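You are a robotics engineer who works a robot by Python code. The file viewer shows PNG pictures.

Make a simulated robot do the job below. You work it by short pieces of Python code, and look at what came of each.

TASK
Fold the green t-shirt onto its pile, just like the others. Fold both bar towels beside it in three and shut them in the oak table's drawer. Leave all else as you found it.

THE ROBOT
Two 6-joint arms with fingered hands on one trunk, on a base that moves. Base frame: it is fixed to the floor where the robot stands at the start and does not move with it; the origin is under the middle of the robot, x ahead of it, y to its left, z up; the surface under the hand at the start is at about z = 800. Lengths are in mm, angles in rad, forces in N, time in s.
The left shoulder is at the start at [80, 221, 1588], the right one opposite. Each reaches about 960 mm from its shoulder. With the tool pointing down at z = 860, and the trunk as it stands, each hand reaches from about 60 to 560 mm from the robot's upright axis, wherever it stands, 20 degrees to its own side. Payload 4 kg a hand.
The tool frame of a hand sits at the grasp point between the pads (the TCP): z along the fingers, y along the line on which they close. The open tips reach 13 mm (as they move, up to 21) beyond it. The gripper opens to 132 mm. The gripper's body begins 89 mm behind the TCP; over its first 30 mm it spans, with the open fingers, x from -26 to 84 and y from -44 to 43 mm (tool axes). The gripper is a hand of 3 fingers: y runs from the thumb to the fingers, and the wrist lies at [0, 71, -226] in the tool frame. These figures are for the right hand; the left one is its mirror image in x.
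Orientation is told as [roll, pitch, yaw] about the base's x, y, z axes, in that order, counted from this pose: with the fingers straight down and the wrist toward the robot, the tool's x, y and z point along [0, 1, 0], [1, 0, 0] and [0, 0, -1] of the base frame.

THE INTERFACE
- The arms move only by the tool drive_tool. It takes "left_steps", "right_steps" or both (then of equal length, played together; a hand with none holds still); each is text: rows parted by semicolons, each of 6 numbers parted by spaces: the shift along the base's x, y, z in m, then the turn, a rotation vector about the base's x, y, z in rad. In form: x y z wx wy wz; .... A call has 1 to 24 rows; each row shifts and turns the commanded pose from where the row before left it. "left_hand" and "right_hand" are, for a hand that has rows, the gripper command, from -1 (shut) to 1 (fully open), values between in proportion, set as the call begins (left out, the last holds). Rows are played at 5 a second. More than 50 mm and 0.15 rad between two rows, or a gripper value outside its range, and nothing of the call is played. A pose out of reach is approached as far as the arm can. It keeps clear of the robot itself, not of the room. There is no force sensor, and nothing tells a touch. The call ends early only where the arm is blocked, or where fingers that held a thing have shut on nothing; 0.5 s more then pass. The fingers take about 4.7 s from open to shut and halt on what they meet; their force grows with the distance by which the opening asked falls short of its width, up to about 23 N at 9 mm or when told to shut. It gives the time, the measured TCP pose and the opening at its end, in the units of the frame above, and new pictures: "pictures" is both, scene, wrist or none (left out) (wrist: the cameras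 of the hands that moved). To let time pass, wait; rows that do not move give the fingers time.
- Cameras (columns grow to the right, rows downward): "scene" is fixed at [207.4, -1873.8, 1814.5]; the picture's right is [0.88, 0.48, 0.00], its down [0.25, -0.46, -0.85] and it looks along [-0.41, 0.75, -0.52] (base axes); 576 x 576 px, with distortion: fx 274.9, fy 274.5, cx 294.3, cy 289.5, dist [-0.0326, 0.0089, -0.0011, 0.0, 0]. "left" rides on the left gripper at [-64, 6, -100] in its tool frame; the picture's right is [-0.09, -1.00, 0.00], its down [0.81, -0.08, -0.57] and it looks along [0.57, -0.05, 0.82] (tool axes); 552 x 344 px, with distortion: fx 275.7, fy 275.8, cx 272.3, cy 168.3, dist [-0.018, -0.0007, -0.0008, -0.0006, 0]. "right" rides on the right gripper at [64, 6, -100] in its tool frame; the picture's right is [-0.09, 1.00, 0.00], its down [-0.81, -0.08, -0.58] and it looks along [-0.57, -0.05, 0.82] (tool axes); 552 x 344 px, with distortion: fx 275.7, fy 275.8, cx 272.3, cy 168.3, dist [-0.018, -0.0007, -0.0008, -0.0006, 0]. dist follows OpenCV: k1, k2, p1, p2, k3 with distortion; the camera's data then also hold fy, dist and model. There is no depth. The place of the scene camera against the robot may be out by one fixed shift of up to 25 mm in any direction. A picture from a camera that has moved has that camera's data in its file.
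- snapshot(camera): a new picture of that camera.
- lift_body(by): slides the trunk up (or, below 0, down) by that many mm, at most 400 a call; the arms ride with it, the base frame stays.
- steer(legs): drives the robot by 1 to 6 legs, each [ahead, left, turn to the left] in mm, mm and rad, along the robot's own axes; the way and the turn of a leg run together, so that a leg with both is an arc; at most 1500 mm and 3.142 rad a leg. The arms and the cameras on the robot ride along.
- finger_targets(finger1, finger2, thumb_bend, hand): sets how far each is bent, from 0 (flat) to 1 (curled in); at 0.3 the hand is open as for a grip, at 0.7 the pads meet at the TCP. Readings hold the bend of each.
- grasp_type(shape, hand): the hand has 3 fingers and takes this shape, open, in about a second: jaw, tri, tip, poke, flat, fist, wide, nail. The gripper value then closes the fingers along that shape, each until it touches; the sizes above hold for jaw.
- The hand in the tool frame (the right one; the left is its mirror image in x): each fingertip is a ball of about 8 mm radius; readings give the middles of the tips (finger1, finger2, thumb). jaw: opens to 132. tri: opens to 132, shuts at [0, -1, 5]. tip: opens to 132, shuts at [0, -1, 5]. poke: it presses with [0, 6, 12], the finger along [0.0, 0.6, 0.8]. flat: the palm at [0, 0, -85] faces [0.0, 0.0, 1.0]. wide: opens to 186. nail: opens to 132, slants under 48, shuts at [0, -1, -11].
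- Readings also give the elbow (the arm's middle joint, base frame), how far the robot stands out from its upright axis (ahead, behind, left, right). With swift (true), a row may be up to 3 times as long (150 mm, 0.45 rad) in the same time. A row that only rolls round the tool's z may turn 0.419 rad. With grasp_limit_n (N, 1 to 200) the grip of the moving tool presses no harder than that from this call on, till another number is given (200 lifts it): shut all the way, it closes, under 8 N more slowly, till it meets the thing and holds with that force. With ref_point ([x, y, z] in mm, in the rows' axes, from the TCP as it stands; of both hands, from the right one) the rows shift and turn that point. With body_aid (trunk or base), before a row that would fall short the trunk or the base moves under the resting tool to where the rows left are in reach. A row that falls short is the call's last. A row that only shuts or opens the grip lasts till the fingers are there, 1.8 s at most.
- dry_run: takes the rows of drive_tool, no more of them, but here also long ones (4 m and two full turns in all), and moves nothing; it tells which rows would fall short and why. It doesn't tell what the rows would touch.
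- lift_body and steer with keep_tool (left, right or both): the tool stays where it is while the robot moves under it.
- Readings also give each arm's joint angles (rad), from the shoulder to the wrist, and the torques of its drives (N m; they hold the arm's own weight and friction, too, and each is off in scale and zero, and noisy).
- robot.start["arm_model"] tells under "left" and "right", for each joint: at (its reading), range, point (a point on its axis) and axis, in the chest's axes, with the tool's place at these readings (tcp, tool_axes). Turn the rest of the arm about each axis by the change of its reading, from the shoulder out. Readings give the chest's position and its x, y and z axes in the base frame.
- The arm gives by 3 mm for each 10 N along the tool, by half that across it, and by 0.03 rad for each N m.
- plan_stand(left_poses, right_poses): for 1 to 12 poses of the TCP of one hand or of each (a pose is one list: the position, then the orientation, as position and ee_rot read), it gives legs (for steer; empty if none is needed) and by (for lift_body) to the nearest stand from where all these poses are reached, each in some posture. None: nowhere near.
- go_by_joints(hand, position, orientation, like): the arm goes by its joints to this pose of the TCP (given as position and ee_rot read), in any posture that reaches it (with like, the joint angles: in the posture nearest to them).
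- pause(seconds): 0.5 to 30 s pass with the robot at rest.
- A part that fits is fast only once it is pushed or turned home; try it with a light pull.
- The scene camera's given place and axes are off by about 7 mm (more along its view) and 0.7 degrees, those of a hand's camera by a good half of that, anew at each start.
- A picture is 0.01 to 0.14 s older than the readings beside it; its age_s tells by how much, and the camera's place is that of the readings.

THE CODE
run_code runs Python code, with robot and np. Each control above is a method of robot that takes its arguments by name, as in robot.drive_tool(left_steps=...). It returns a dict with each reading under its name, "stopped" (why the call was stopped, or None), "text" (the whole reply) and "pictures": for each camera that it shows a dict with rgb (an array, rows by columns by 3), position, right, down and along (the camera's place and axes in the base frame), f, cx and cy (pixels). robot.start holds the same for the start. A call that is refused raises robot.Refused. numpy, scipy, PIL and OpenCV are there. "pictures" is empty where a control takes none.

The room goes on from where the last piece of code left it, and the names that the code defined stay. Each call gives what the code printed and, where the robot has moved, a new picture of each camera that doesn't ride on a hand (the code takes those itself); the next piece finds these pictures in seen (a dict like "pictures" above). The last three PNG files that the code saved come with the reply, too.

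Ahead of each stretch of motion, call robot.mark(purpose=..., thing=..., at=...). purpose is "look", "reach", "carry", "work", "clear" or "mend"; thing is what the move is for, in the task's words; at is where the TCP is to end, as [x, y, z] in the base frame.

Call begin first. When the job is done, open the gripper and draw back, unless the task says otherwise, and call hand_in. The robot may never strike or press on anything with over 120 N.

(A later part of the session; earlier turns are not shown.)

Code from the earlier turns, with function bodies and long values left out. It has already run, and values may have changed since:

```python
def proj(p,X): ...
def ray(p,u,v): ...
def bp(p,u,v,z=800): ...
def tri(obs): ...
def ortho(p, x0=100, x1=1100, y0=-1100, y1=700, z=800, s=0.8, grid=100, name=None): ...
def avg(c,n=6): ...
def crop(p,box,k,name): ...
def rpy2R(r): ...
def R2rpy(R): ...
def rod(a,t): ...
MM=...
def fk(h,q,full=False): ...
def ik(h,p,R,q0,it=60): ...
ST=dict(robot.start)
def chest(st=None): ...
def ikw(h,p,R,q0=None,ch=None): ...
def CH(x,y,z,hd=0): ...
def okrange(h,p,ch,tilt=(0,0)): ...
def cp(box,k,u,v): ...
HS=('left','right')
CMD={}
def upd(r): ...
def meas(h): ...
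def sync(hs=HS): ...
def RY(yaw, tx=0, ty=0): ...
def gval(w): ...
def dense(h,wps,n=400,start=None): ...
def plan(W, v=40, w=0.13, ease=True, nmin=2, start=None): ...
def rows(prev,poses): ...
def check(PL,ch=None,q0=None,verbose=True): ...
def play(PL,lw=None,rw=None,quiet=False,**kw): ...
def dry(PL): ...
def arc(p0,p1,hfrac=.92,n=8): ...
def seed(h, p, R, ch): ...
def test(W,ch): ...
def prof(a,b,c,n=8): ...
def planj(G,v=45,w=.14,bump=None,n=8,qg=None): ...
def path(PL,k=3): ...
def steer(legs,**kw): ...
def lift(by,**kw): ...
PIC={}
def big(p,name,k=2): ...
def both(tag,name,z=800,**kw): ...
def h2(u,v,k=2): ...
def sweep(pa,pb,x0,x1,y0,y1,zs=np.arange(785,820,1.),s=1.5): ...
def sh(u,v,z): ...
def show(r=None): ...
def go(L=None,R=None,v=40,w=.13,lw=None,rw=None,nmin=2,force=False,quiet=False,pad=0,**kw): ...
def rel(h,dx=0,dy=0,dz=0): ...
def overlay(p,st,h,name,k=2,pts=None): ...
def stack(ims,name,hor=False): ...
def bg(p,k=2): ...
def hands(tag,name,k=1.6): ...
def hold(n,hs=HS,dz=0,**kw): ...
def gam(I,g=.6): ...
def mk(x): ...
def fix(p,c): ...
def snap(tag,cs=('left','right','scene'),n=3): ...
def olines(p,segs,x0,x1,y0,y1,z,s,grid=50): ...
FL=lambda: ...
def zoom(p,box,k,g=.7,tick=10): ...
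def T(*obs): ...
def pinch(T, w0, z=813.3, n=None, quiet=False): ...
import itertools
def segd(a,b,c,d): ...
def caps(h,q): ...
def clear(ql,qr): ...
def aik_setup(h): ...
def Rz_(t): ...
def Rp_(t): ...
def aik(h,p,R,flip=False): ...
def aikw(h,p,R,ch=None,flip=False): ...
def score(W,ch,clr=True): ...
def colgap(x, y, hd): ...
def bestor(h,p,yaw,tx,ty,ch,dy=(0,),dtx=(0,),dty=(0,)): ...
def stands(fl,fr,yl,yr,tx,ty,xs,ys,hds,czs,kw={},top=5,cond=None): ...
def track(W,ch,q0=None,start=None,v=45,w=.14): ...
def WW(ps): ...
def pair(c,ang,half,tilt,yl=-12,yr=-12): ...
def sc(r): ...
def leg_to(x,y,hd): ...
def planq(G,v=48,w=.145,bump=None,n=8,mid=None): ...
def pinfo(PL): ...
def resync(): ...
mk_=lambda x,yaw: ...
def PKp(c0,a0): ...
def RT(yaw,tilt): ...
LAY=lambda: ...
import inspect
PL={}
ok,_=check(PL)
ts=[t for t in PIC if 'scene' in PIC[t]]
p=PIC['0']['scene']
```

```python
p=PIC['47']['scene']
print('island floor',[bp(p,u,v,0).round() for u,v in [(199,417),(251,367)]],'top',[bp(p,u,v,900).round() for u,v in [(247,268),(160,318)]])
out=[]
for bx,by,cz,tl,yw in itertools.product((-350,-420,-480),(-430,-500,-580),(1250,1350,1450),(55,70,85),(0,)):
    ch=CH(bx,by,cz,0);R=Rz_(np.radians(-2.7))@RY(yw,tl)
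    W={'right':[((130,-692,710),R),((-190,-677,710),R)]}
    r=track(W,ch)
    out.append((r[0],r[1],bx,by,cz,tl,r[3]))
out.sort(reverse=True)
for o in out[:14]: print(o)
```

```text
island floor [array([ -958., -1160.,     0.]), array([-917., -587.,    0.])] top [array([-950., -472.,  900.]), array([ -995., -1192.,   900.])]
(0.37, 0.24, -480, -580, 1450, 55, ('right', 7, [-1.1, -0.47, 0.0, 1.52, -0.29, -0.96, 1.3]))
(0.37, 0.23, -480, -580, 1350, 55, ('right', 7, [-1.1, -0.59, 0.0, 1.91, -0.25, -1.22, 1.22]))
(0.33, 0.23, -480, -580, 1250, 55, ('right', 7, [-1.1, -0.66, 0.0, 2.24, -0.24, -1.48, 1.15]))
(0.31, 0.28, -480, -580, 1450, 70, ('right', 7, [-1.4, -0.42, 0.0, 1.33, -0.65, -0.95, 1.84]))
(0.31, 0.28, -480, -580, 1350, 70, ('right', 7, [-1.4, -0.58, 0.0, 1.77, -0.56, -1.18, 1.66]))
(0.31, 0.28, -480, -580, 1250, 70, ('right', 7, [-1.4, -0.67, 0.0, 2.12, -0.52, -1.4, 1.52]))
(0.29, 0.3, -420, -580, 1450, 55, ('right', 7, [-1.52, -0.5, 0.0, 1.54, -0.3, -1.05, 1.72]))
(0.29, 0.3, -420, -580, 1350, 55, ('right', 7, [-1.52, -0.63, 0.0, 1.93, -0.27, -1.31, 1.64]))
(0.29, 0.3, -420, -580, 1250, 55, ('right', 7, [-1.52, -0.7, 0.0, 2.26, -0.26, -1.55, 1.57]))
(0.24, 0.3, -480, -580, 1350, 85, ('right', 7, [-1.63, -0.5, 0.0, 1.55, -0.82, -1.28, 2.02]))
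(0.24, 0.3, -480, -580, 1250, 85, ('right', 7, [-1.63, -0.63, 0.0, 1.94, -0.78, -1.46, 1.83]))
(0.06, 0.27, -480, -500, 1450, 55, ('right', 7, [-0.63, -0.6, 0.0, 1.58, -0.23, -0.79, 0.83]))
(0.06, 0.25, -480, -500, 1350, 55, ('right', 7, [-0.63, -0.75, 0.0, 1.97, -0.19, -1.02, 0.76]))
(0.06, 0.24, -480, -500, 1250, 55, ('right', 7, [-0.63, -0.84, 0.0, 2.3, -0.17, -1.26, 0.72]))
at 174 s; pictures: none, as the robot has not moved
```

```python
out=[]
for bx,by,hd,cz,tl,yw in itertools.product((-330,-400,-470),(-200,-280,-360,-620,-700),(-18,0,-35),(1300,1420),(55,70),(0,-15)):
    ch=CH(bx,by,cz,np.radians(hd));R=Rz_(np.radians(-2.7))@RY(yw,tl)
    qs=[aikw('right',(x,-692+(130-x)*.047,710),R,ch) for x in (90,130,50,-30,-110,-190)]
    mg=min(m for q,m in qs);Q=np.array([q for q,m in qs]);tr=np.abs(np.diff(Q[1:],axis=0)).sum(0).max()
    if mg>.15: out.append((round(tr,2),round(mg,2),bx,by,hd,cz,tl,yw,Q[1].round(2).tolist(),Q[-1].round(2).tolist()))
out.sort()
print(len(out))
for o in out[:25]: print(o)
print(ST['right_joint angles'],ST['left_joint angles'])
```

```text
166
(np.float64(0.68), np.float64(0.58), -400, -200, -35, 1300, 70, 0, [-0.04, 0.31, 0.0, 1.07, 0.32, -0.94, -0.66], [0.64, -0.31, 0.0, 1.76, 0.51, -1.29, -1.31])
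(np.float64(0.68), np.float64(0.6), -470, -200, -18, 1300, 70, 0, [0.24, 0.3, 0.0, 1.09, 0.31, -0.94, -0.64], [0.92, -0.33, 0.0, 1.77, 0.5, -1.27, -1.29])
(np.float64(0.69), np.float64(0.62), -470, -280, -18, 1300, 70, -15, [0.13, 0.2, 0.0, 1.22, 0.42, -1.01, -0.39], [0.82, -0.47, 0.0, 1.86, 0.57, -1.33, -1.05])
(np.float64(0.7), np.float64(0.5), -400, -200, -35, 1300, 70, -15, [-0.0, 0.34, 0.0, 1.02, 0.5, -1.04, -0.59], [0.66, -0.26, 0.0, 1.72, 0.57, -1.46, -1.14])
(np.float64(0.7), np.float64(0.52), -470, -200, -18, 1300, 70, -15, [0.28, 0.33, 0.0, 1.04, 0.49, -1.03, -0.57], [0.94, -0.28, 0.0, 1.73, 0.57, -1.45, -1.13])
(np.float64(0.7), np.float64(0.65), -400, -280, -35, 1300, 70, -15, [-0.15, 0.21, 0.0, 1.21, 0.43, -1.02, -0.41], [0.55, -0.46, 0.0, 1.85, 0.57, -1.35, -1.07])
(np.float64(0.71), np.float64(0.17), -400, -700, -35, 1300, 55, -15, [-1.07, 0.32, 0.0, 1.17, 0.02, -1.17, 0.68], [-1.7, -0.31, 0.0, 1.88, -0.18, -1.3, 1.34])
(np.float64(0.71), np.float64(0.29), -470, -700, -18, 1300, 70, 0, [-0.87, 0.29, 0.0, 1.1, -0.35, -0.97, 0.73], [-1.58, -0.26, 0.0, 1.72, -0.52, -1.34, 1.4])
(np.float64(0.71), np.float64(0.31), -400, -620, -35, 1300, 55, 0, [-0.95, 0.25, 0.0, 1.28, -0.1, -1.29, 0.4], [-1.55, -0.45, 0.0, 1.98, -0.22, -1.4, 1.01])
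(np.float64(0.71), np.float64(0.57), -470, -620, -18, 1300, 55, -15, [-0.64, 0.25, 0.0, 1.28, 0.06, -1.21, 0.53], [-1.23, -0.47, 0.0, 1.99, -0.13, -1.23, 1.17])
(np.float64(0.71), np.float64(0.6), -470, -620, -18, 1300, 55, 0, [-0.67, 0.27, 0.0, 1.26, -0.1, -1.29, 0.42], [-1.27, -0.43, 0.0, 1.97, -0.22, -1.41, 1.03])
(np.float64(0.72), np.float64(0.33), -470, -200, 0, 1300, 55, -15, [0.65, 0.25, 0.0, 1.28, 0.3, -1.4, -0.46], [1.37, -0.28, 0.0, 1.86, 0.31, -1.68, -1.13])
(np.float64(0.72), np.float64(0.36), -400, -620, -35, 1300, 55, -15, [-0.92, 0.23, 0.0, 1.3, 0.07, -1.22, 0.52], [-1.51, -0.49, 0.0, 2.0, -0.13, -1.22, 1.15])
(np.float64(0.72), np.float64(0.46), -470, -700, -18, 1300, 55, -15, [-0.79, 0.34, 0.0, 1.15, 0.01, -1.17, 0.7], [-1.41, -0.29, 0.0, 1.86, -0.18, -1.31, 1.34])
(np.float64(0.73), np.float64(0.33), -330, -200, -35, 1300, 55, -15, [0.03, 0.24, 0.0, 1.29, 0.3, -1.41, -0.45], [0.76, -0.29, 0.0, 1.87, 0.31, -1.67, -1.13])
(np.float64(0.73), np.float64(0.34), -400, -200, -18, 1300, 55, -15, [0.31, 0.23, 0.0, 1.31, 0.3, -1.4, -0.43], [1.04, -0.32, 0.0, 1.89, 0.31, -1.66, -1.12])
(np.float64(0.73), np.float64(0.44), -470, -700, -18, 1300, 55, 0, [-0.82, 0.38, 0.0, 1.1, -0.14, -1.26, 0.58], [-1.43, -0.24, 0.0, 1.83, -0.24, -1.49, 1.17])
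(np.float64(0.73), np.float64(0.5), -470, -200, 0, 1300, 55, 0, [0.62, 0.22, 0.0, 1.32, 0.14, -1.33, -0.59], [1.35, -0.33, 0.0, 1.9, 0.25, -1.51, -1.31])
(np.float64(0.74), np.float64(0.16), -470, -200, 0, 1420, 55, 0, [0.62, 0.37, 0.0, 0.73, 0.18, -0.89, -0.67], [1.35, -0.24, 0.0, 1.47, 0.27, -1.17, -1.4])
(np.float64(0.74), np.float64(0.18), -330, -200, -35, 1420, 55, 0, [-0.0, 0.36, 0.0, 0.75, 0.18, -0.89, -0.66], [0.74, -0.25, 0.0, 1.48, 0.27, -1.17, -1.4])
(np.float64(0.74), np.float64(0.5), -330, -200, -35, 1300, 55, 0, [-0.0, 0.21, 0.0, 1.34, 0.14, -1.33, -0.58], [0.74, -0.34, 0.0, 1.91, 0.25, -1.5, -1.31])
(np.float64(0.74), np.float64(0.51), -400, -200, -18, 1300, 55, 0, [0.28, 0.2, 0.0, 1.35, 0.14, -1.33, -0.56], [1.02, -0.36, 0.0, 1.93, 0.25, -1.49, -1.3])
(np.float64(0.75), np.float64(0.2), -400, -200, -18, 1420, 55, 0, [0.28, 0.35, 0.0, 0.77, 0.17, -0.9, -0.64], [1.02, -0.27, 0.0, 1.49, 0.27, -1.16, -1.39])
(np.float64(0.75), np.float64(0.3), -400, -360, -35, 1300, 70, -15, [-0.32, 0.12, 0.0, 1.32, 0.35, -0.98, -0.21], [0.3, -0.63, 0.0, 1.94, 0.57, -1.15, -0.91])
(np.float64(0.75), np.float64(0.49), -400, -280, -35, 1300, 55, -15, [-0.19, 0.3, 0.0, 1.21, 0.27, -1.32, -0.24], [0.37, -0.42, 0.0, 1.96, 0.32, -1.52, -0.77])
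[0.113, -0.522, 0.0, 1.778, 0.309, -1.077, -0.291] [-1.192, -0.162, 0.0, 1.515, -0.309, -1.543, 1.246]
at 174 s; pictures: none, as the robot has not moved
```

```python
robot.mark(purpose='reach',thing="the oak table's drawer",at=[130,-692,715])
steer([leg_to(-400,-280,-18)])
lift(-200)
snap('48');hands('48','h.png')
```

```text
left [ -83.2 -381.4  910.8] err [0. 0. 0.] rot 0.000 w 36.2 tipz [915.6 922.8 880.3] tq [0.86, 4.3, -0.34, 8.63, -0.55, -0.55, 0.09]
  right [ -95.2 -570.2  911.3] err [0. 0. 0.] rot 0.000 w 33.7 tipz [921.7 917.5 881.1] tq [0.79, -1.36, 0.01, 6.44, 0.22, 0.17, 0.08]
  t 177.0 stopped None base [-395.6, -275.9, -0.327] chest [-392.7, -279.0, 1582.8]
  left [ -84.6 -380.3  712.6] err [0. 0. 0.] rot 0.000 w 36.2 tipz [717.4 724.6 682.1] tq [0.86, 4.19, -0.18, 8.36, -0.63, -0.4, 0.16]
  right [ -96.6 -568.6  713.1] err [0. 0. 0.] rot 0.000 w 33.7 tipz [723.5 719.3 682.8] tq [1.18, -0.67, -0.24, 6.27, 0.33, 0.31, 0.05]
  t 179.8 stopped None base [-396.0, -275.6, -0.327] chest [-395.4, -277.2, 1382.5]
at 180 s; pictures: scene, h.png
```

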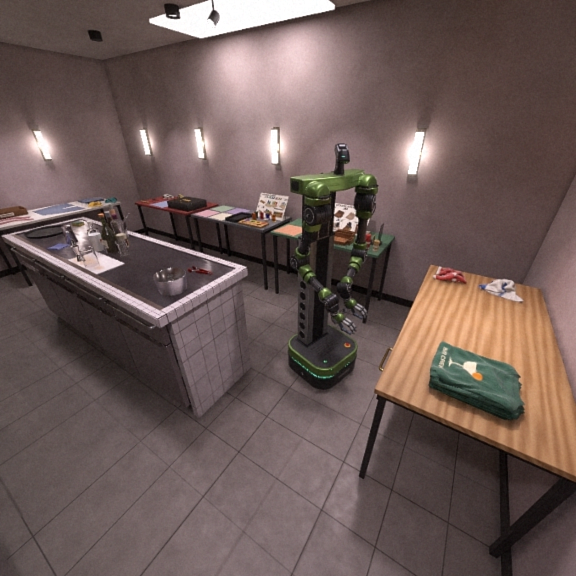

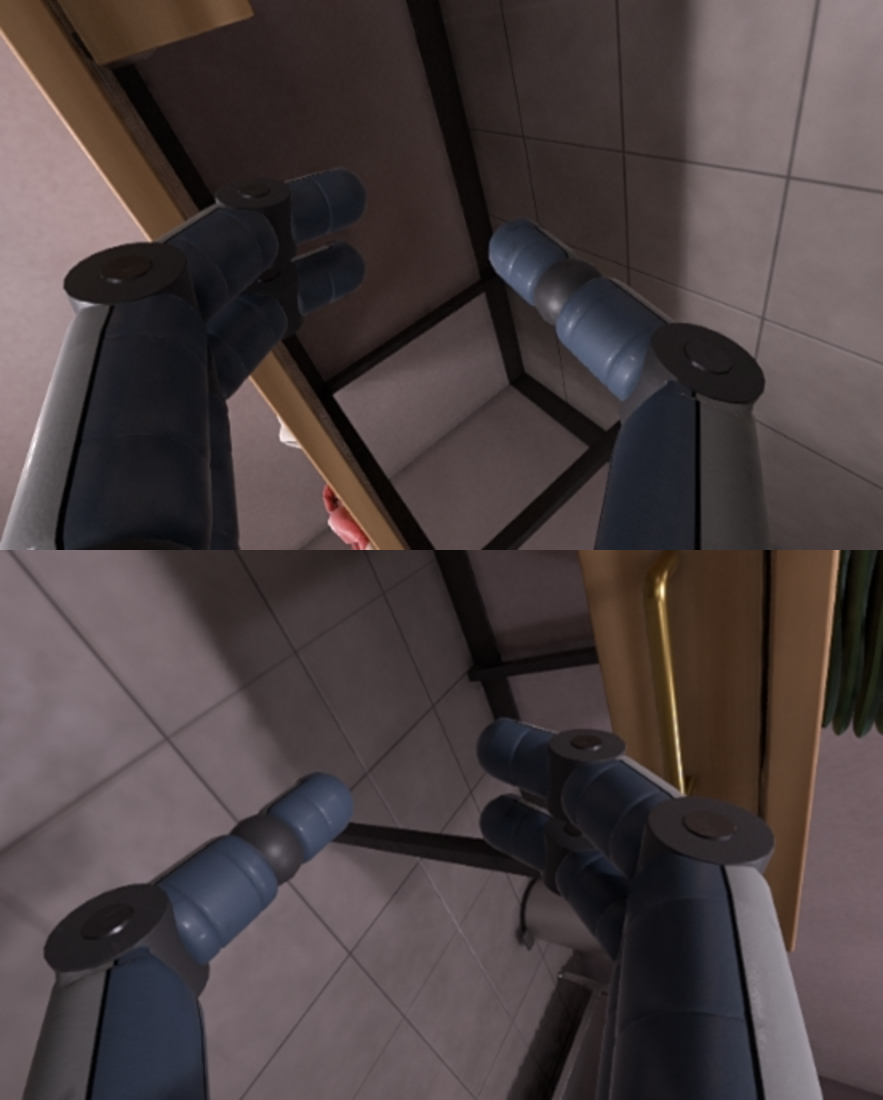

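```python
P=PIC['48']
stack([zoom(P['right'],(350,0,552,200),4),zoom(P['left'],(0,0,200,200),4)],'c.png',True)
```

```text
at 180 s; pictures: c.png
```

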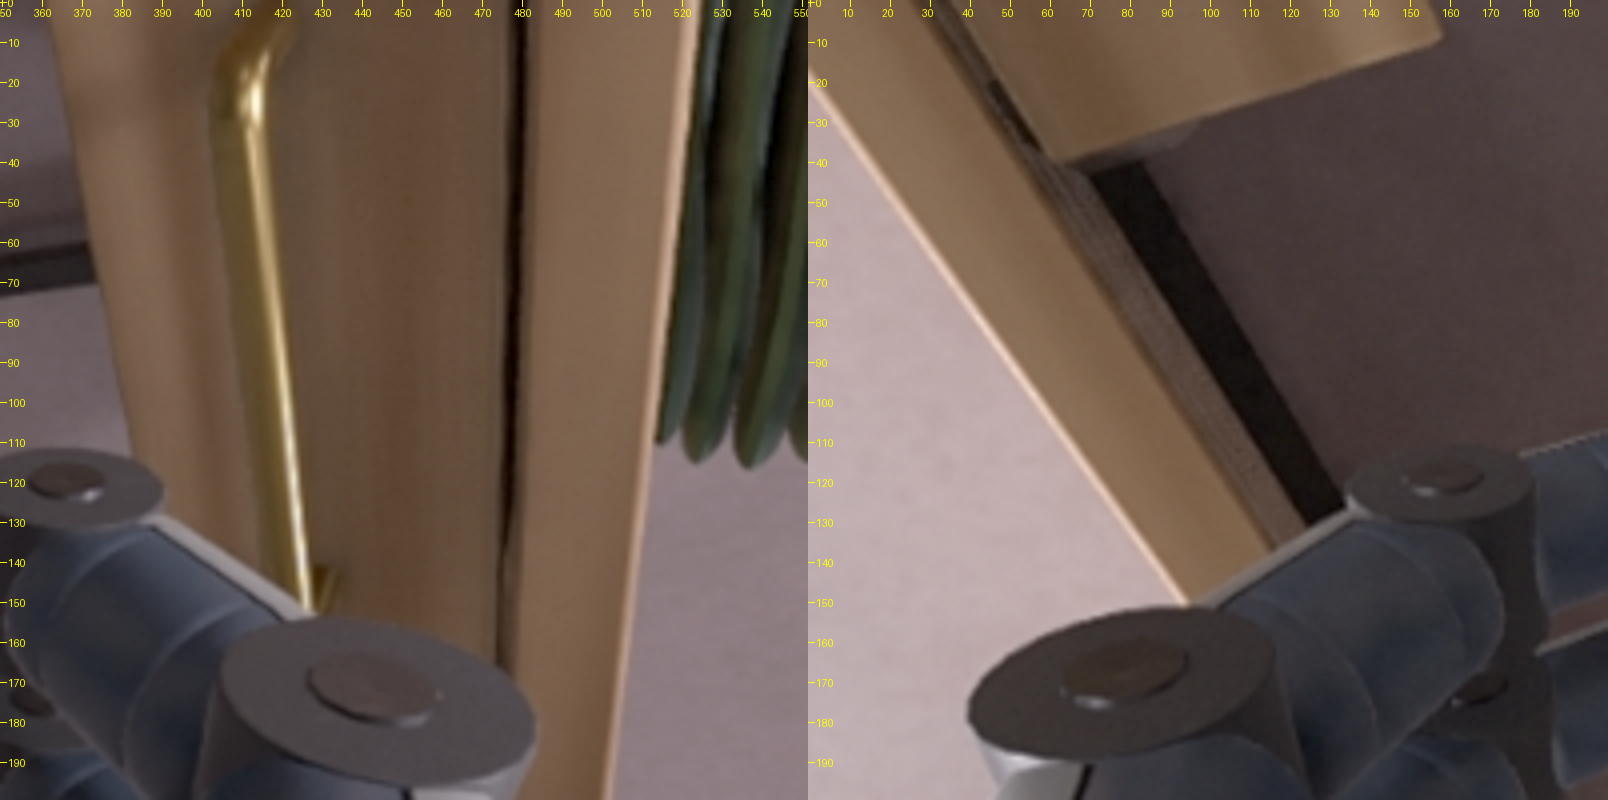

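```python
print(T(('48','right',409,22),('0','scene',388.7,348.5)))
def atx(p,u,v,x0):
    # point on the vertical plane x = x0 + .047*(y+692)
    a=np.array(p['position'],float);d=bp(p,u,v,a[2]-100)-a
    n=np.array([1,-.047,0]);t=(x0+.047*692-n@a)/(n@d);return (a+t*d).round(1)
r=P['right'];l=P['left']
for x0 in (125,131,137): print(x0,'bar',atx(r,409,30,x0),atx(r,421,140,x0),'dia',atx(r,402,30,x0),atx(r,416,30,x0))
for x0 in (158,165,172):
    print(x0,'table top',atx(r,523,5,x0),atx(r,502,190,x0),'bottom',atx(r,481,5,x0),'front top',atx(r,476,5,x0),'front bottom',atx(r,362,5,x0),atx(r,382,110,x0),'foot',atx(r,417,3,x0),atx(r,430,143,x0))
    print('   left: corners',atx(l,62,41,x0),atx(l,158,9,x0),'table',atx(l,0,21,x0),atx(l,93,149,x0))
print(T(('48','right',495.5,249.5),('0','scene',374.2,388.7)))
```

```text
(array([ 135.58, -608.33,  713.43]), [array([-1.2,  1.5]), array([ 0.2, -0.2])])
125 bar [ 128.8 -612.1  715.6] [ 122.7 -741.   715.3] dia [ 128.8 -610.7  709.5] [ 128.7 -613.4  721.5]
131 bar [ 134.7 -614.3  714. ] [ 128.5 -745.8  713.7] dia [ 134.7 -612.8  707.8] [ 134.6 -615.6  720. ]
137 bar [ 140.6 -616.4  712.4] [ 134.2 -750.6  712.1] dia [ 140.6 -615.   706.1] [ 140.5 -617.8  718.6]
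158 table top [ 161.2 -623.6  797.4] [ 150.8 -845.9  795.8] bottom [ 161.6 -615.9  768.1] front top [ 161.6 -614.9  764.4] front bottom [ 162.9 -587.6  663.7] [ 156.7 -718.6  663.1] foot [ 162.3 -600.3  716.7] [ 154.2 -772.2  716.9]
   left: corners [ 168.9 -460.5  761.8] [ 168.8 -461.7  663.3] table [ 167.6 -488.4  795.8] [ 173.8 -356.   794.3]
165 table top [ 168.1 -626.1  797.5] [ 157.4 -853.2  795.9] bottom [ 168.5 -618.3  767.5] front top [ 168.5 -617.3  763.8] front bottom [ 169.8 -589.4  660.9] [ 163.5 -723.2  660.3] foot [ 169.2 -602.3  715.1] [ 161.  -778.   715.2]
   left: corners [ 175.9 -461.   761.9] [ 175.8 -462.2  661.5] table [ 174.5 -489.4  796.6] [ 180.9 -354.4  795.1]
172 table top [ 175.  -628.7  797.5] [ 164.1 -860.5  795.9] bottom [ 175.4 -620.7  767. ] front top [ 175.4 -619.6  763.1] front bottom [ 176.7 -591.1  658.1] [ 170.3 -727.8  657.4] foot [ 176.1 -604.4  713.4] [ 167.7 -783.7  713.6]
   left: corners [ 182.8 -461.5  762.1] [ 182.8 -462.7  659.7] table [ 181.5 -490.5  797.4] [ 187.9 -352.8  795.9]
(array([ 147.41, -993.01,  793.88]), [array([-2.5,  3.5]), array([ 1.4, -0.5])])
at 180 s; pictures: none, as the robot has not moved
```

```python
def merge(*PLs):
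    n=max(len(v) for P_ in PLs for v in P_.values());return {h:v+[v[-1]]*(n-len(v)) for P_ in PLs for h,v in P_.items()}
def rob(a,l,z):
    bx,by,bh=ST['robot x, y, heading'];d=Rz_(bh)@[a,l,0];return np.array([bx+d[0],by+d[1],z])
for tl in (70,76,82):
    R=Rz_(np.radians(-2.7))@RY(0,tl)
    print(tl,[(round(aikw('right',(x,-692+(130-x)*.047,714),R)[1],2)) for x in (135,50,-100,-200,-240)],aikw('right',(135,-692,714),R)[0])
RD=Rz_(np.radians(-2.7))@RY(0,76)
hd=np.degrees(ST['robot x, y, heading'][2])
for yw in (-90,-100):
  for tx in (0,10,20):
    print(yw,tx,aikw('left',rob(380,230,960),Rz_(np.radians(hd))@RY(yw,tx)))
PR=plan({'right':[((10,-670,722),RD),((75,-689,718),RD)]},v=40)
PLl=planq({'left':(rob(380,230,960),Rz_(np.radians(hd))@RY(-90,10))})
print(len(PR['right']),len(PLl['left']))
PL=merge(PR,PLl);check(PL);pinfo(PL);path(PL)
```

```text
70 [np.float64(0.55), np.float64(0.61), np.float64(0.62), np.float64(0.45), np.float64(0.4)] [ 0.15  0.1   0.    1.11  0.31 -0.75 -0.61]
76 [np.float64(0.41), np.float64(0.49), np.float64(0.58), np.float64(0.44), np.float64(0.31)] [ 0.17  0.09  0.    1.05  0.45 -0.61 -0.75]
82 [np.float64(0.28), np.float64(0.38), np.float64(0.55), np.float64(0.45), np.float64(0.25)] [ 0.18  0.11  0.    0.96  0.69 -0.48 -0.98]
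-90 0 (array([-0.21, -0.06,  0.  ,  2.28, -0.88, -2.18, -1.91]), np.float64(-0.16831445918080323))
-90 10 (array([-0.24, -0.16,  0.  ,  2.38, -0.84, -2.06, -1.75]), np.float64(-0.04829612031434838))
-90 20 (array([-0.28, -0.29,  0.  ,  2.45, -0.82, -1.91, -1.56]), np.float64(0.09789609361315388))
-100 0 (array([-0.21, -0.09,  0.  ,  2.32, -0.83, -2.08, -2.01]), np.float64(-0.06792207136830575))
-100 10 (array([-0.24, -0.2 ,  0.  ,  2.41, -0.81, -1.94, -1.85]), np.float64(0.06473952510475423))
-100 20 (array([-0.28, -0.33,  0.  ,  2.47, -0.82, -1.79, -1.67]), np.float64(0.09950332309975396))
goal? left -0.04829612031434838 11.363383371668807
goal not reached left [10.76 -1.9   3.03]
8 14
  right rows 14 worst 0.0mm 0.000rad @4 maxstep 0.15 margin 0.65 (1, 0) q [ 0.25 -0.07  0.    1.24  0.49 -0.68 -0.83]
  left rows 14 worst 11.4mm 0.052rad @13 maxstep 0.26 margin 0.00 (5, 12) q [-0.24 -0.16  0.    2.38 -0.84 -2.01 -1.75]
clear 38 lowest body {'left': 718, 'right': 688} tcp zmin {'right': 715, 'left': 720} xmax {'right': 75, 'left': 71}
right [(-90, -579, 715), (-25, -650, 721), (63, -687, 719), (75, -689, 718), (75, -689, 718)]
left [(-76, -387, 720), (-13, -413, 782), (44, -385, 847), (71, -300, 906), (46, -193, 955)]
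at 180 s; pictures: none, as the robot has not moved
```

```python
PLl=planq({'left':(rob(430,250,900),Rz_(np.radians(hd))@RY(-98,18))})
PL=merge(PR,PLl);ok,_=check(PL);pinfo(PL);path(PL)
if ok:
    play(PL,rw=38)
    snap('49');big(PIC['49']['right'],'h.png',2)
```

```text
right rows 14 worst 0.0mm 0.000rad @4 maxstep 0.15 margin 0.65 (1, 0) q [ 0.25 -0.07  0.    1.24  0.49 -0.68 -0.83]
  left rows 14 worst 0.0mm 0.000rad @3 maxstep 0.24 margin 0.35 (3, 13) q [-0.16 -0.24  0.    2.22 -0.75 -1.65 -1.64]
clear 38 lowest body {'left': 718, 'right': 688} tcp zmin {'right': 715, 'left': 718} xmax {'right': 75, 'left': 96}
right [(-90, -579, 715), (-25, -650, 721), (63, -687, 719), (75, -689, 718), (75, -689, 718)]
left [(-75, -386, 718), (-7, -408, 766), (54, -379, 815), (90, -298, 857), (93, -192, 895)]
  left [  92.  -177.6  898.7] err [ 0.48 -0.64 -1.3 ] rot 0.007 w 36.0 tipz [881.2 887.9 887.5] tq [0.31, 4.06, -0.41, 9.34, -0.82, 0.05, 0.07]
  right [  75.2 -689.4  716.8] err [ 0.2 -0.4 -1.2] rot 0.004 w 37.2 tipz [733.5 733.7 680.9] tq [0.42, 7.58, 0.12, 6.86, 0.28, 0.46, 0.11]
  t 183.8 stopped None base [-396.0, -275.6, -0.327] chest [-394.2, -277.3, 1382.9]
at 184 s; pictures: scene, h.png
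```

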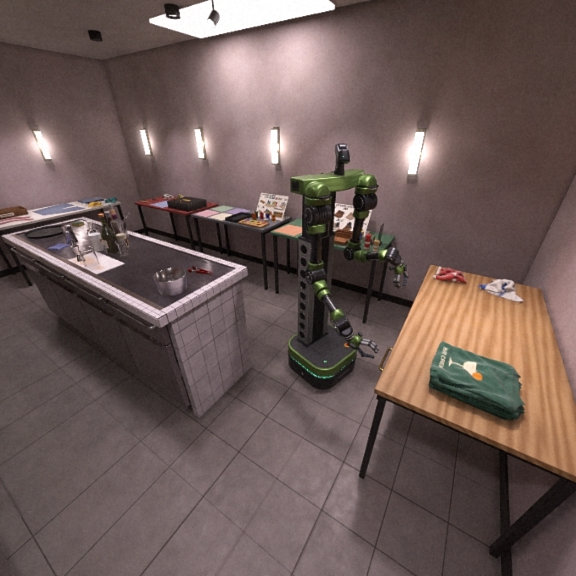

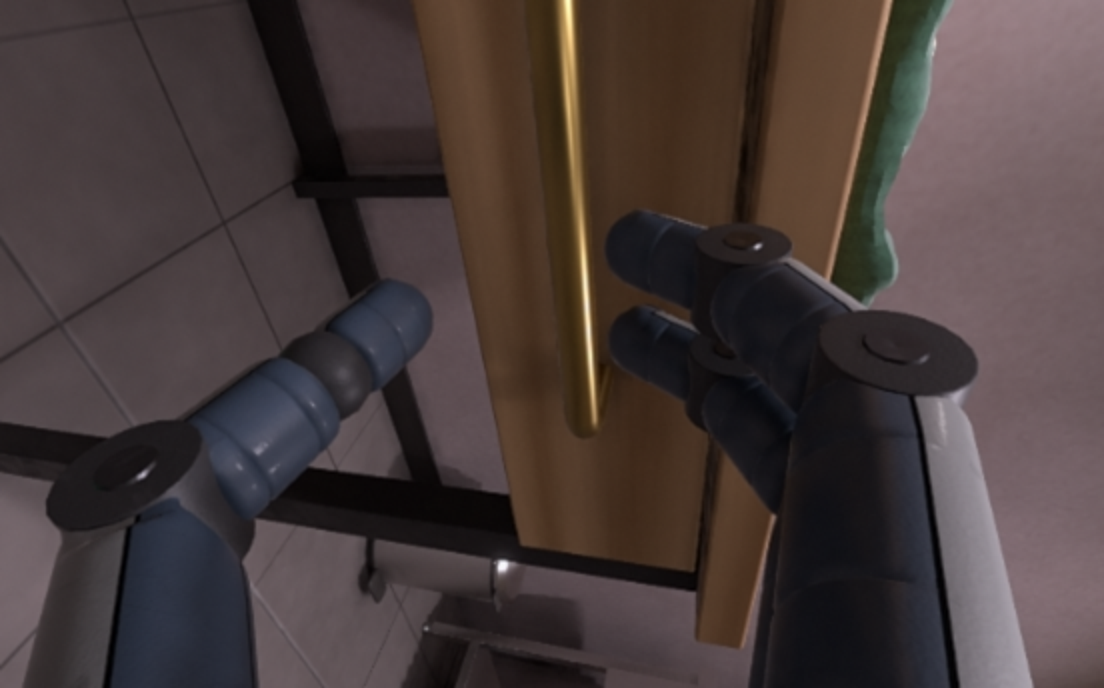

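```python
r2=PIC['49']['right']
for x0 in (125,131,137): print(x0,atx(r2,276.5,5,x0),atx(r2,290.5,205,x0),'dia',atx(r2,265,5,x0),atx(r2,288.5,5,x0))
for x0 in (158,165,172): print(x0,'front bottom',atx(r2,207.5,2,x0),atx(r2,260,272,x0),'top',atx(r2,347,286,x0),'table',atx(r2,445,2,x0),atx(r2,371.5,323,x0))
```

```text
125 [ 127.5 -639.1  716.7] [ 121.6 -764.8  715.9] dia [ 127.5 -638.7  711.1] [ 127.5 -639.5  722.4]
131 [ 133.5 -639.8  715.2] [ 127.3 -770.7  714.4] dia [ 133.5 -639.4  709.4] [ 133.4 -640.2  721.1]
137 [ 139.4 -640.5  713.8] [ 133.  -776.7  712.9] dia [ 139.4 -640.1  707.7] [ 139.4 -641.   719.9]
158 front bottom [ 160.5 -638.3  666.2] [ 147.8 -908.2  665.2] top [ 147.9 -907.9  763.1] table [ 160.1 -647.8  796.3] [ 144.6 -976.   795.7]
165 front bottom [ 167.5 -638.9  662.8] [ 154.3 -919.5  661.8] top [ 154.3 -919.2  763.6] table [ 167.  -648.8  798.1] [ 151.  -990.   797.4]
172 front bottom [ 174.5 -639.6  659.4] [ 160.8 -930.8  658.4] top [ 160.8 -930.5  764. ] table [ 174.  -649.8  799.8] [  157.3 -1004.    799.1]
at 184 s; pictures: none, as the robot has not moved
```

```python
go(R=((138,-692,714),RD),v=25,quiet=True)
hold(6,hs=['right'],rw=0)
print(ST['right_fingertips'],ST['right_bend'])
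robot.mark(purpose='work',thing="the oak table's drawer",at=[-100,-681,714])
DD=np.array([-np.cos(np.radians(2.7)),np.sin(np.radians(2.7)),0]);H0=CMD['right'][0].copy()
go(R=(H0+DD*220,RD),v=26)
snap('50');big(PIC['50']['right'],'h.png',2);crop(PIC['50']['scene'],(300,270,460,430),6,'c.png')
```

```text
left [  92.8 -177.8  898.4] err [ 1.28 -0.84 -1.6 ] rot 0.007 w 36.0 tipz [880.9 887.6 887.2] tq [0.86, 3.39, -0.33, 9.36, -0.73, 0.24, 0.08]
  right [ 143.1 -692.6  711.3] err [ 5.1 -0.6 -2.7] rot 0.005 w 5.3 tipz [710.1 710.1 695.1] tq [2.37, 6.53, -0.26, 5.81, 0.11, 0.17, 0.21]
  t 187.7 stopped None base [-395.9, -275.6, -0.327] chest [-391.3, -278.1, 1382.9]
[[11.6, 8.0, 4.2], [-11.8, 7.9, 3.3], [-0.3, -8.1, 1.6]] [0.7, 0.7, 0.69]
  left [  92.6 -177.9  898.4] err [ 1.08 -0.94 -1.6 ] rot 0.007 w 36.0 tipz [880.9 887.6 887.2] tq [0.69, 3.89, -0.41, 9.19, -0.71, 0.22, 0.1]
  right [ -77.4 -682.9  711.4] err [ 4.36 -1.26 -2.6 ] rot 0.006 w 4.6 tipz [710.2 710.2 696.5] tq [2.18, -2.71, -0.15, 6.01, 0.29, -0.31, -0.03]
  t 190.4 stopped None base [-395.9, -275.6, -0.327] chest [-392.7, -277.9, 1383.0]
at 190 s; pictures: scene, h.png, c.png
```

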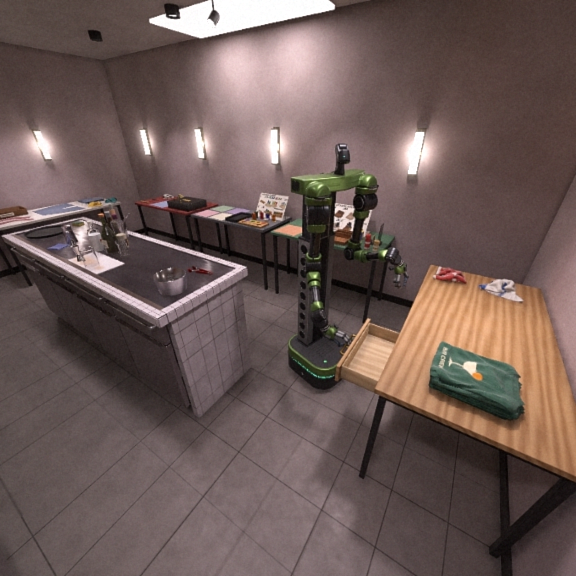

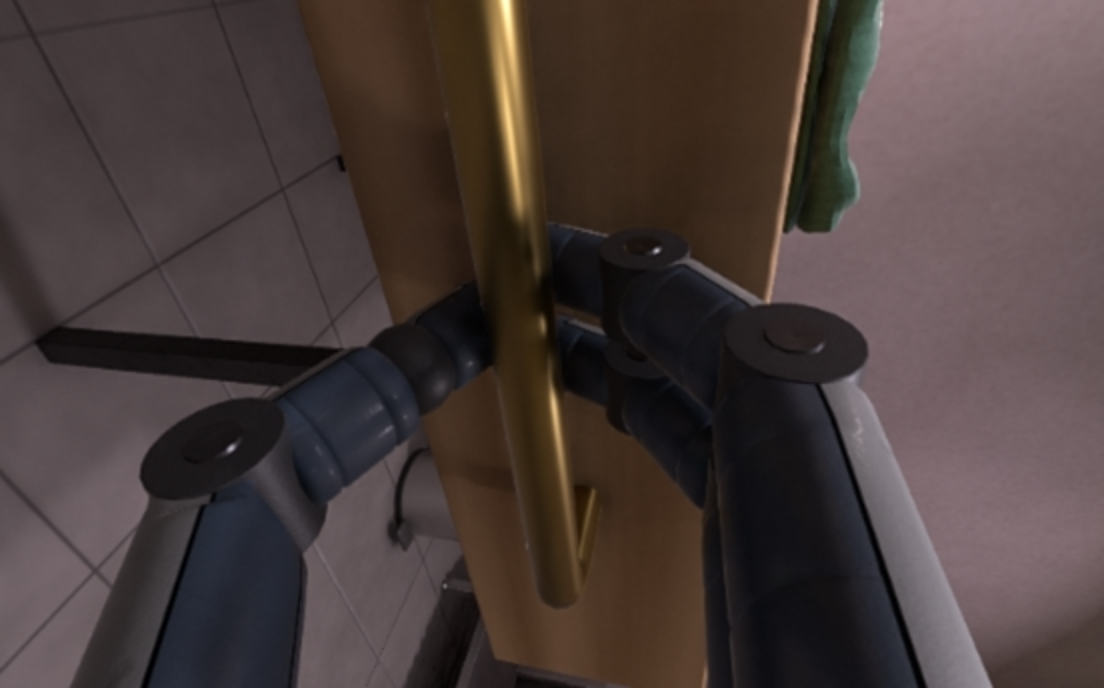

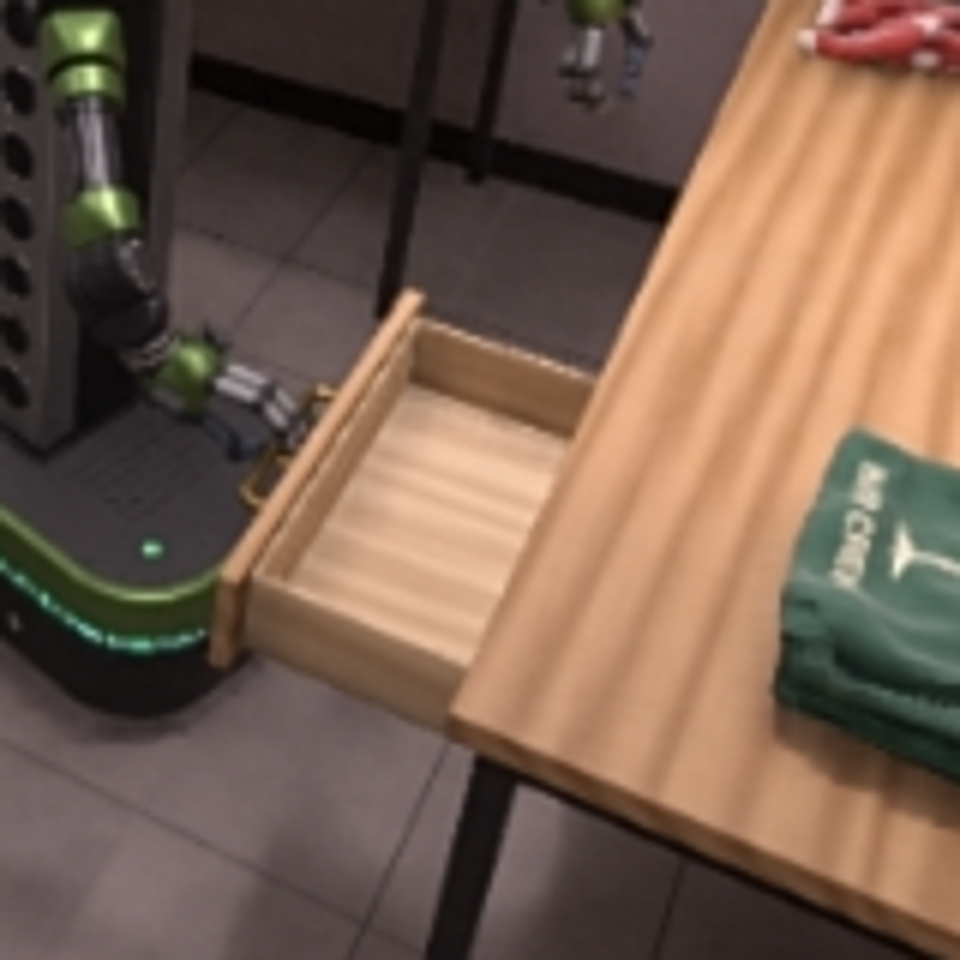

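```python
for d in (250,275,300):
    r=play(plan({'right':[(H0+DD*d,RD)]},v=12,ease=False),quiet=True)
    e=np.array(ST['right_position'])-CMD['right'][0];print(d,e.round(1),ST['right_gripper_width'],ST['right_joint torques'])
    if r['stopped'] or e[0]>7: break
snap('51');crop(PIC['51']['scene'],(300,270,460,430),6,'c.png')
```

```text
250 [ 4.6 -1.3 -2.6] 4.4 [2.13, -2.78, -0.4, 5.95, 0.31, -0.53, -0.18]
275 [26.8 -2.4 -2.7] 4.4 [2.12, -3.4, -0.11, 5.9, 0.28, -0.5, -0.1]
at 192 s; pictures: scene, c.png
```

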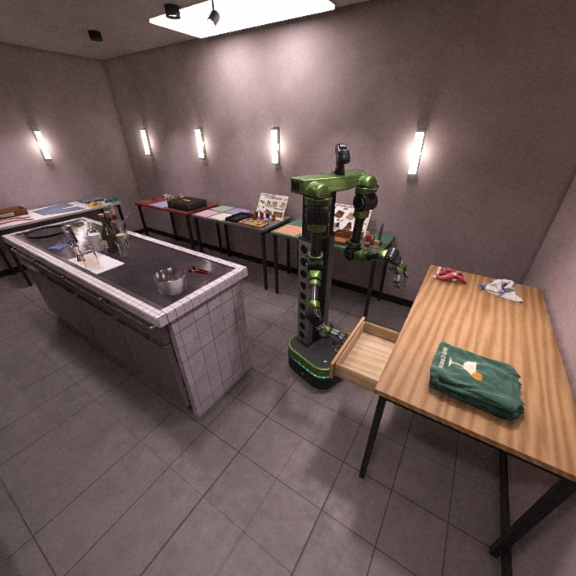

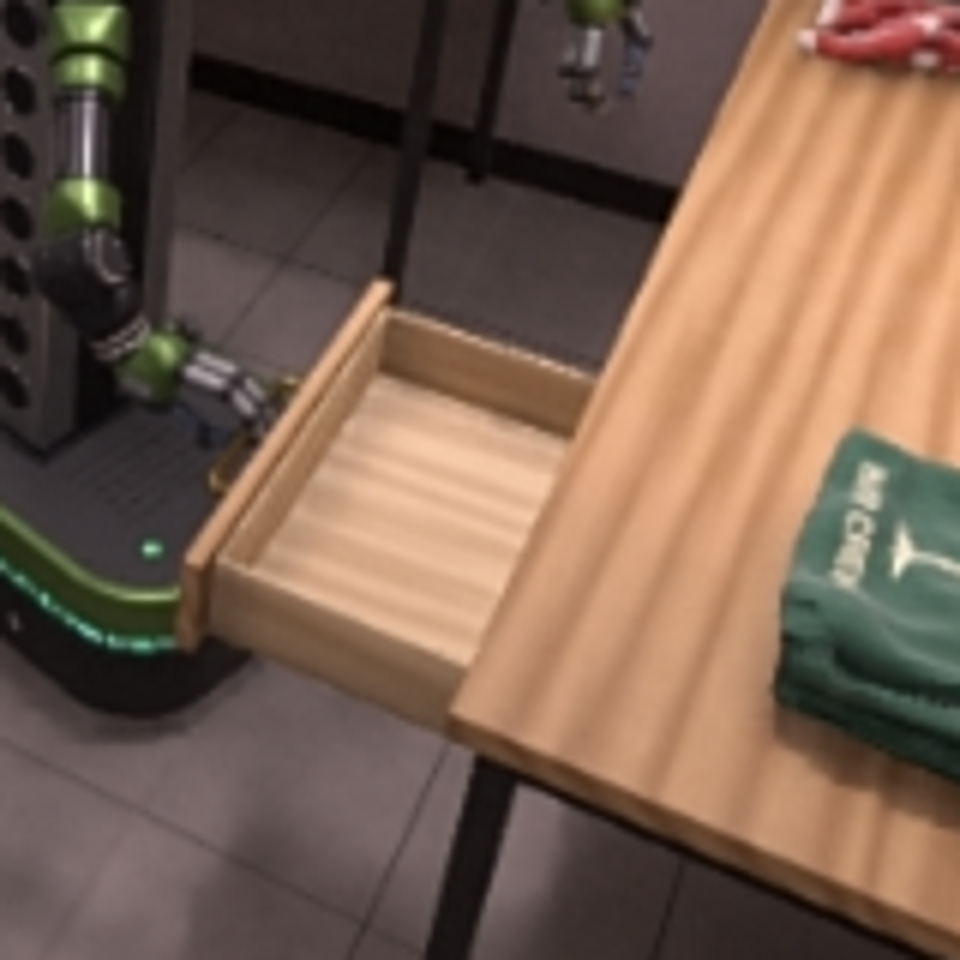

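```python
print(r['text'][:1800])
```

```text
t: 191.9
left_position: [92.6, -177.9, 898.4]
left_ee_rot: [0.311, 0.037, -2.028]
left_gripper_width: 36.0
left_shape: jaw
left_bend: [0.6, 0.59, 0.59]
left_fingertips: [[-11.5, 24.6, 5.3], [11.2, 26.0, 5.5], [-1.0, -25.8, 4.0]]
left_joint angles: [-0.152, -0.246, 0.0, 2.227, -0.74, -1.644, -1.634]
left_joint torques: [0.79, 3.52, -0.23, 9.11, -0.73, 0.17, 0.06]
left_elbow: [-299.0, -67.0, 1010.0]
right_position: [-109.9, -681.4, 711.3]
right_ee_rot: [0.012, -1.325, -0.054]
right_gripper_width: 4.4
right_shape: jaw
right_bend: [0.71, 0.7, 0.75]
right_fingertips: [[12.3, 6.7, 3.8], [-11.8, 7.9, 3.3], [0.3, -6.6, 2.2]]
right_joint angles: [0.806, -0.398, 0.0, 1.504, 0.716, -0.918, -1.477]
right_joint torques: [2.12, -3.4, -0.11, 5.9, 0.28, -0.5, -0.1]
right_elbow: [-437.0, -411.9, 1023.0]
right hand out of reach, approached as far as the arm can: row 1 (row 1: the arm would meet the robot's body; short by 6.0 mm and 0.0 rad)
right joints allow a turn about the tool's z of: [4.538, 0.0]
trunk travel left (down, up): [-635.0, 205.0]
robot x, y, heading: [-395.9, -275.6, -0.327]
stands out: [450.0, 290.0, 320.0, 410.0]
chest position: [-392.7, -277.8, 1383.0]
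chest axes: [[0.949, -0.3152, -0.0024], [0.3152, 0.949, 0.0001], [0.0023, -0.0009, 1.0]]
at 192 s; pictures: none, as the robot has not moved
```

```python
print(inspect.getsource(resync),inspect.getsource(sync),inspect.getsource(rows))
r0=robot.dry_run(right_steps='0 0 0 0 0 0');print(r0['text'])
p,R=meas('right');print([(p+R@np.array(t)).round(1) for t in ST['right_fingertips']])
for tl,d in [(62,0),(62,25),(62,45),(56,45),(56,60)]:
    R2=Rz_(np.radians(-2.7))@RY(0,tl)
    r0=robot.dry_run(right_steps=rows((p,RD),[(p+DD*d*f,Rz_(np.radians(-2.7))@RY(0,76+(tl-76)*f)) for f in (.25,.5,.75,1)]));print(tl,d,r0['text'][:200])
```

```text
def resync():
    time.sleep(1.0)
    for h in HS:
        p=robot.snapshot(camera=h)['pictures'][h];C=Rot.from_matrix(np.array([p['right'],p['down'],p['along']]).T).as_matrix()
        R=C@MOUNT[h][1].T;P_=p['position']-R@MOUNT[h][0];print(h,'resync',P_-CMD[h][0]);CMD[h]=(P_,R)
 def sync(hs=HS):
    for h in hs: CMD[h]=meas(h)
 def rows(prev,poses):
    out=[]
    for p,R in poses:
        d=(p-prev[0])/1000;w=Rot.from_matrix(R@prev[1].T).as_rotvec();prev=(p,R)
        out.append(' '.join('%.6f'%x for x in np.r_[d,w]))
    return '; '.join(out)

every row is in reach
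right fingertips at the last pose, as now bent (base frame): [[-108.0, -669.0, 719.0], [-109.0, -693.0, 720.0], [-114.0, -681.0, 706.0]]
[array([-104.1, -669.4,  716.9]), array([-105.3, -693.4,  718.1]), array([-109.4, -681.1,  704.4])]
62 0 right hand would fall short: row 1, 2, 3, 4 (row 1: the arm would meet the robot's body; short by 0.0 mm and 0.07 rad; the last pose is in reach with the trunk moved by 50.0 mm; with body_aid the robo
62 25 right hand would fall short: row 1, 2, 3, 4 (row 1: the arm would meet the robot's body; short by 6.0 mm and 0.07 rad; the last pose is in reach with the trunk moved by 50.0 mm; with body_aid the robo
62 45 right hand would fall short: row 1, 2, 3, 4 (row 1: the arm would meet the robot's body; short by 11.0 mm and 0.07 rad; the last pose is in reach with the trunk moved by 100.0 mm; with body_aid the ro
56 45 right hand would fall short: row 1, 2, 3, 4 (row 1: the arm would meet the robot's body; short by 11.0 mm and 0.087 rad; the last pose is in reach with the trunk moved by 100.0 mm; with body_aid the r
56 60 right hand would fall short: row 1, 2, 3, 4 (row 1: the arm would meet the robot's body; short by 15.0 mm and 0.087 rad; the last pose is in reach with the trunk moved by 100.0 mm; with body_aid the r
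at 192 s; pictures: scene
```

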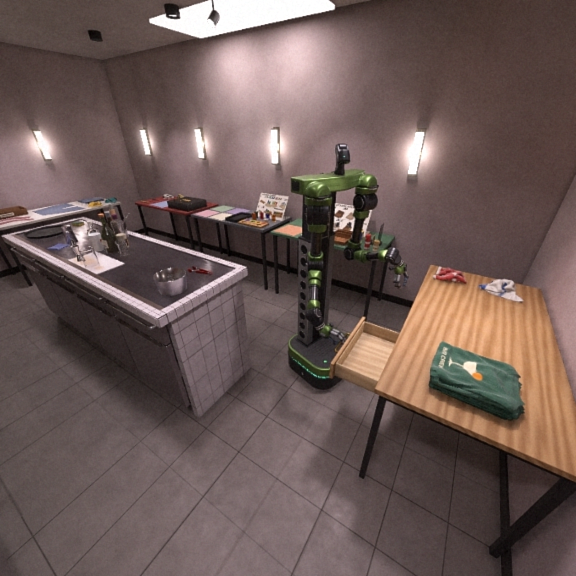

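```python
CMD['right']=(H0+DD*252.3,RD);keep=CMD['right']
lift(100,keep_tool='right')
r0=robot.dry_run(right_steps='0 0 0 0 0 0');print(r0['text'])
p,R=meas('right');print([(p+R@np.array(t)).round(1) for t in ST['right_fingertips']])
for d in (30,60,90,120):
    r0=robot.dry_run(right_steps=rows((p,RD),[(p+DD*d*f,RD) for f in (.25,.5,.75,1)]));print(d,r0['text'][:200])
```

```text
left [  92.3 -178.1  997.7] err [0. 0. 0.] rot 0.000 w 36.0 tipz [980.2 986.9 986.5] tq [0.54, 3.92, 0.13, 9.36, -0.76, 0.04, -0.01]
  right [-109.2 -681.3  711. ] err [0. 0. 0.] rot 0.000 w 4.1 tipz [707.5 707.3 696.9] tq [1.86, -0.09, -0.02, 3.64, 0.14, -0.28, 0.02]
  t 193.9 stopped None base [-395.9, -275.6, -0.327] chest [-392.3, -278.4, 1482.6]
every row is in reach
right fingertips at the last pose, as now bent (base frame): [[-108.0, -669.0, 718.0], [-109.0, -693.0, 718.0], [-113.0, -681.0, 707.0]]
[array([-103.3, -669.8,  715.5]), array([-104.9, -693.2,  715.3]), array([-109.2, -681.2,  704.9])]
30 every row is in reach
right fingertips at the last pose, as now bent (base frame): [[-138.0, -668.0, 718.0], [-139.0, -692.0, 718.0], [-143.0, -679.0, 707.0]]
60 every row is in reach
right fingertips at the last pose, as now bent (base frame): [[-168.0, -666.0, 718.0], [-169.0, -690.0, 718.0], [-173.0, -678.0, 707.0]]
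90 every row is in reach
right fingertips at the last pose, as now bent (base frame): [[-198.0, -665.0, 718.0], [-199.0, -689.0, 718.0], [-203.0, -677.0, 707.0]]
120 every row is in reach
right fingertips at the last pose, as now bent (base frame): [[-228.0, -664.0, 718.0], [-229.0, -688.0, 718.0], [-233.0, -675.0, 707.0]]
at 194 s; pictures: scene
```

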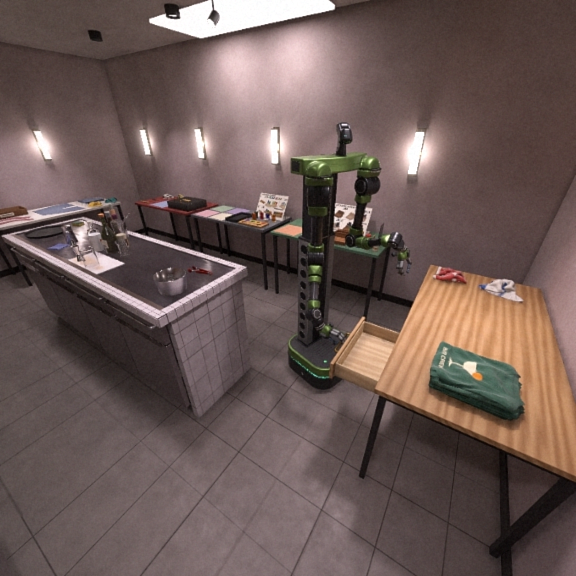

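```python
CMD['right']=keep
for d in (272,292,312,332):
    r=play(plan({'right':[(H0+DD*d,RD)]},v=10.5,ease=False),quiet=True)
    e=np.array(ST['right_position'])-CMD['right'][0];print(d,e.round(1),ST['right_gripper_width'],ST['right_joint torques'],'short' in r['text'])
    if r['stopped'] or e[0]>7: break
snap('52');crop(PIC['52']['scene'],(300,270,460,430),6,'c.png')
```

```text
272 [ 4.3 -1.1 -3.1] 4.1 [2.4, -0.75, -0.25, 3.9, 0.04, -0.59, -0.06] False
292 [ 4.3 -1.2 -3.1] 4.1 [2.13, -0.16, 0.16, 3.8, 0.06, -0.66, -0.06] False
312 [ 4.4 -1.2 -3. ] 4.1 [2.09, -0.11, -0.09, 3.84, 0.03, -0.89, -0.17] False
332 [ 4.5 -1.1 -2.9] 4.1 [1.9, -0.5, -0.14, 4.33, -0.02, -1.29, -0.27] False
at 197 s; pictures: scene, c.png
```

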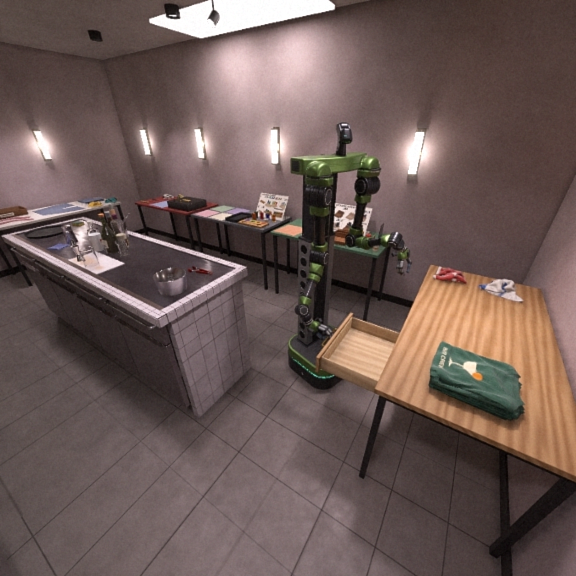

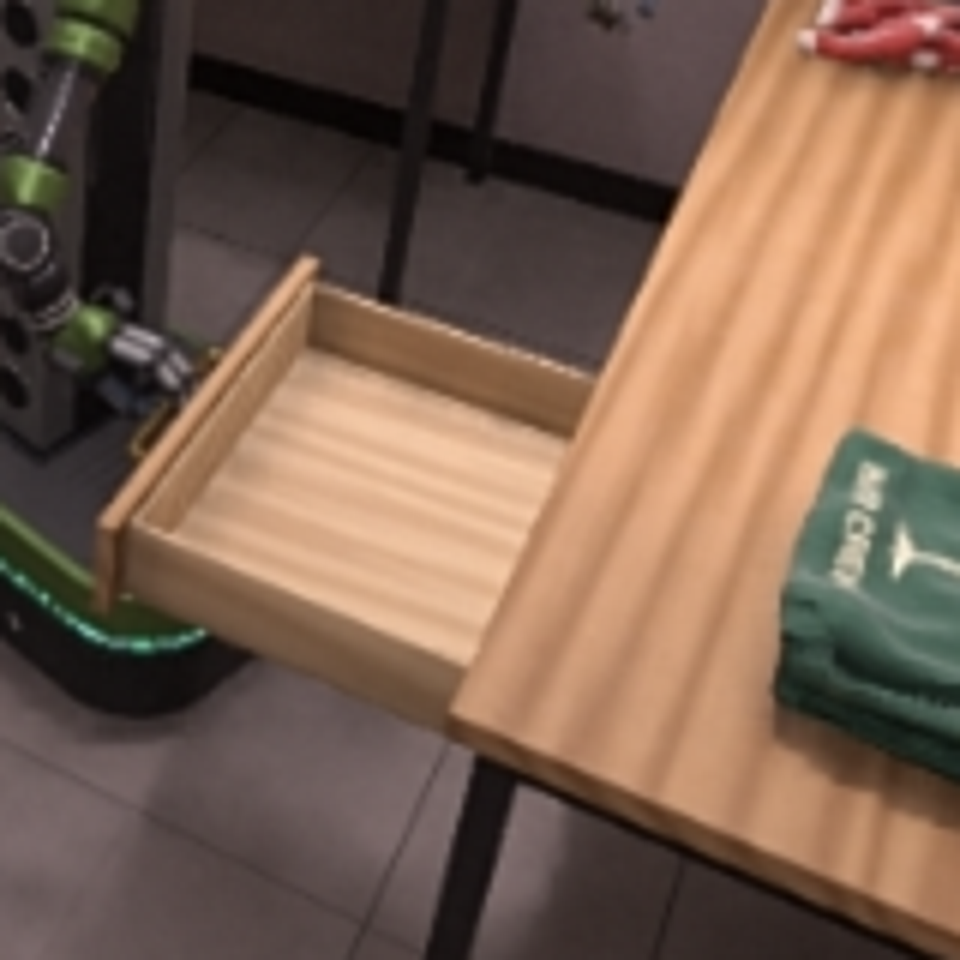

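```python
pD=CMD['right'][0].copy();DRAW=332
hd=np.degrees(ST['robot x, y, heading'][2])
P0={'right':[(pD+[3,0,0],RD)]*5}
st={'right':(pD+[3,0,0],RD)}
Rg=Rz_(np.radians(hd))@RY(98,18);pg=rob(430,-200,1000)
print(pg,aikw('right',pg,Rg))
W={'right':[(pD+DD*32+[0,0,8],RD),(pD+DD*52+[0,-8,60],Rz_(np.radians(-2.7))@RY(5,68)),(pD+DD*30+[0,-15,150],Rz_(np.radians(-10))@RY(30,52)),(pD+DD*-50+[0,10,230],Rz_(np.radians(hd))@RY(65,33)),(pg,Rg)]}
PL={'right':P0['right']+plan(W,v=45,w=.145,start=st)['right']}
check(PL);pinfo(PL);dry(PL)
stack([ortho(PIC['52']['scene'],200,950,50,550,815,1.3,50)],'a.png',True)
```

```text
[ -52.93 -603.12 1000.  ] (array([-0.32, -0.22,  0.  ,  2.2 , -0.81, -1.76, -1.53]), np.float64(0.24829034185040122))
  right rows 21 worst 0.0mm 0.000rad @15 maxstep 0.31 margin 0.25 (5, 20) q [-0.32 -0.22  0.    2.2  -0.8  -1.76 -1.52]
clear 173 lowest body {'left': 1055, 'right': 682} tcp zmin {'right': 714} xmax {'right': -53}
right hand would fall short: row 11, 12, 13, 14, 15, 16, 17, 18, 19, 20, 21 (row 11: the arm would meet the robot's body; short by 11.0 mm and 0.07 rad; another posture of the arm reaches the last pose; with body_aid the robot looks for a place from which the rows are in reach)
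right fingertips at the last pose, as now bent (base frame): [[-62.0, -597.0, 992.0], [-39.0, -600.0, 1000.0], [-53.0, -610.0, 998.0]]
at 197 s; pictures: scene, a.png
```

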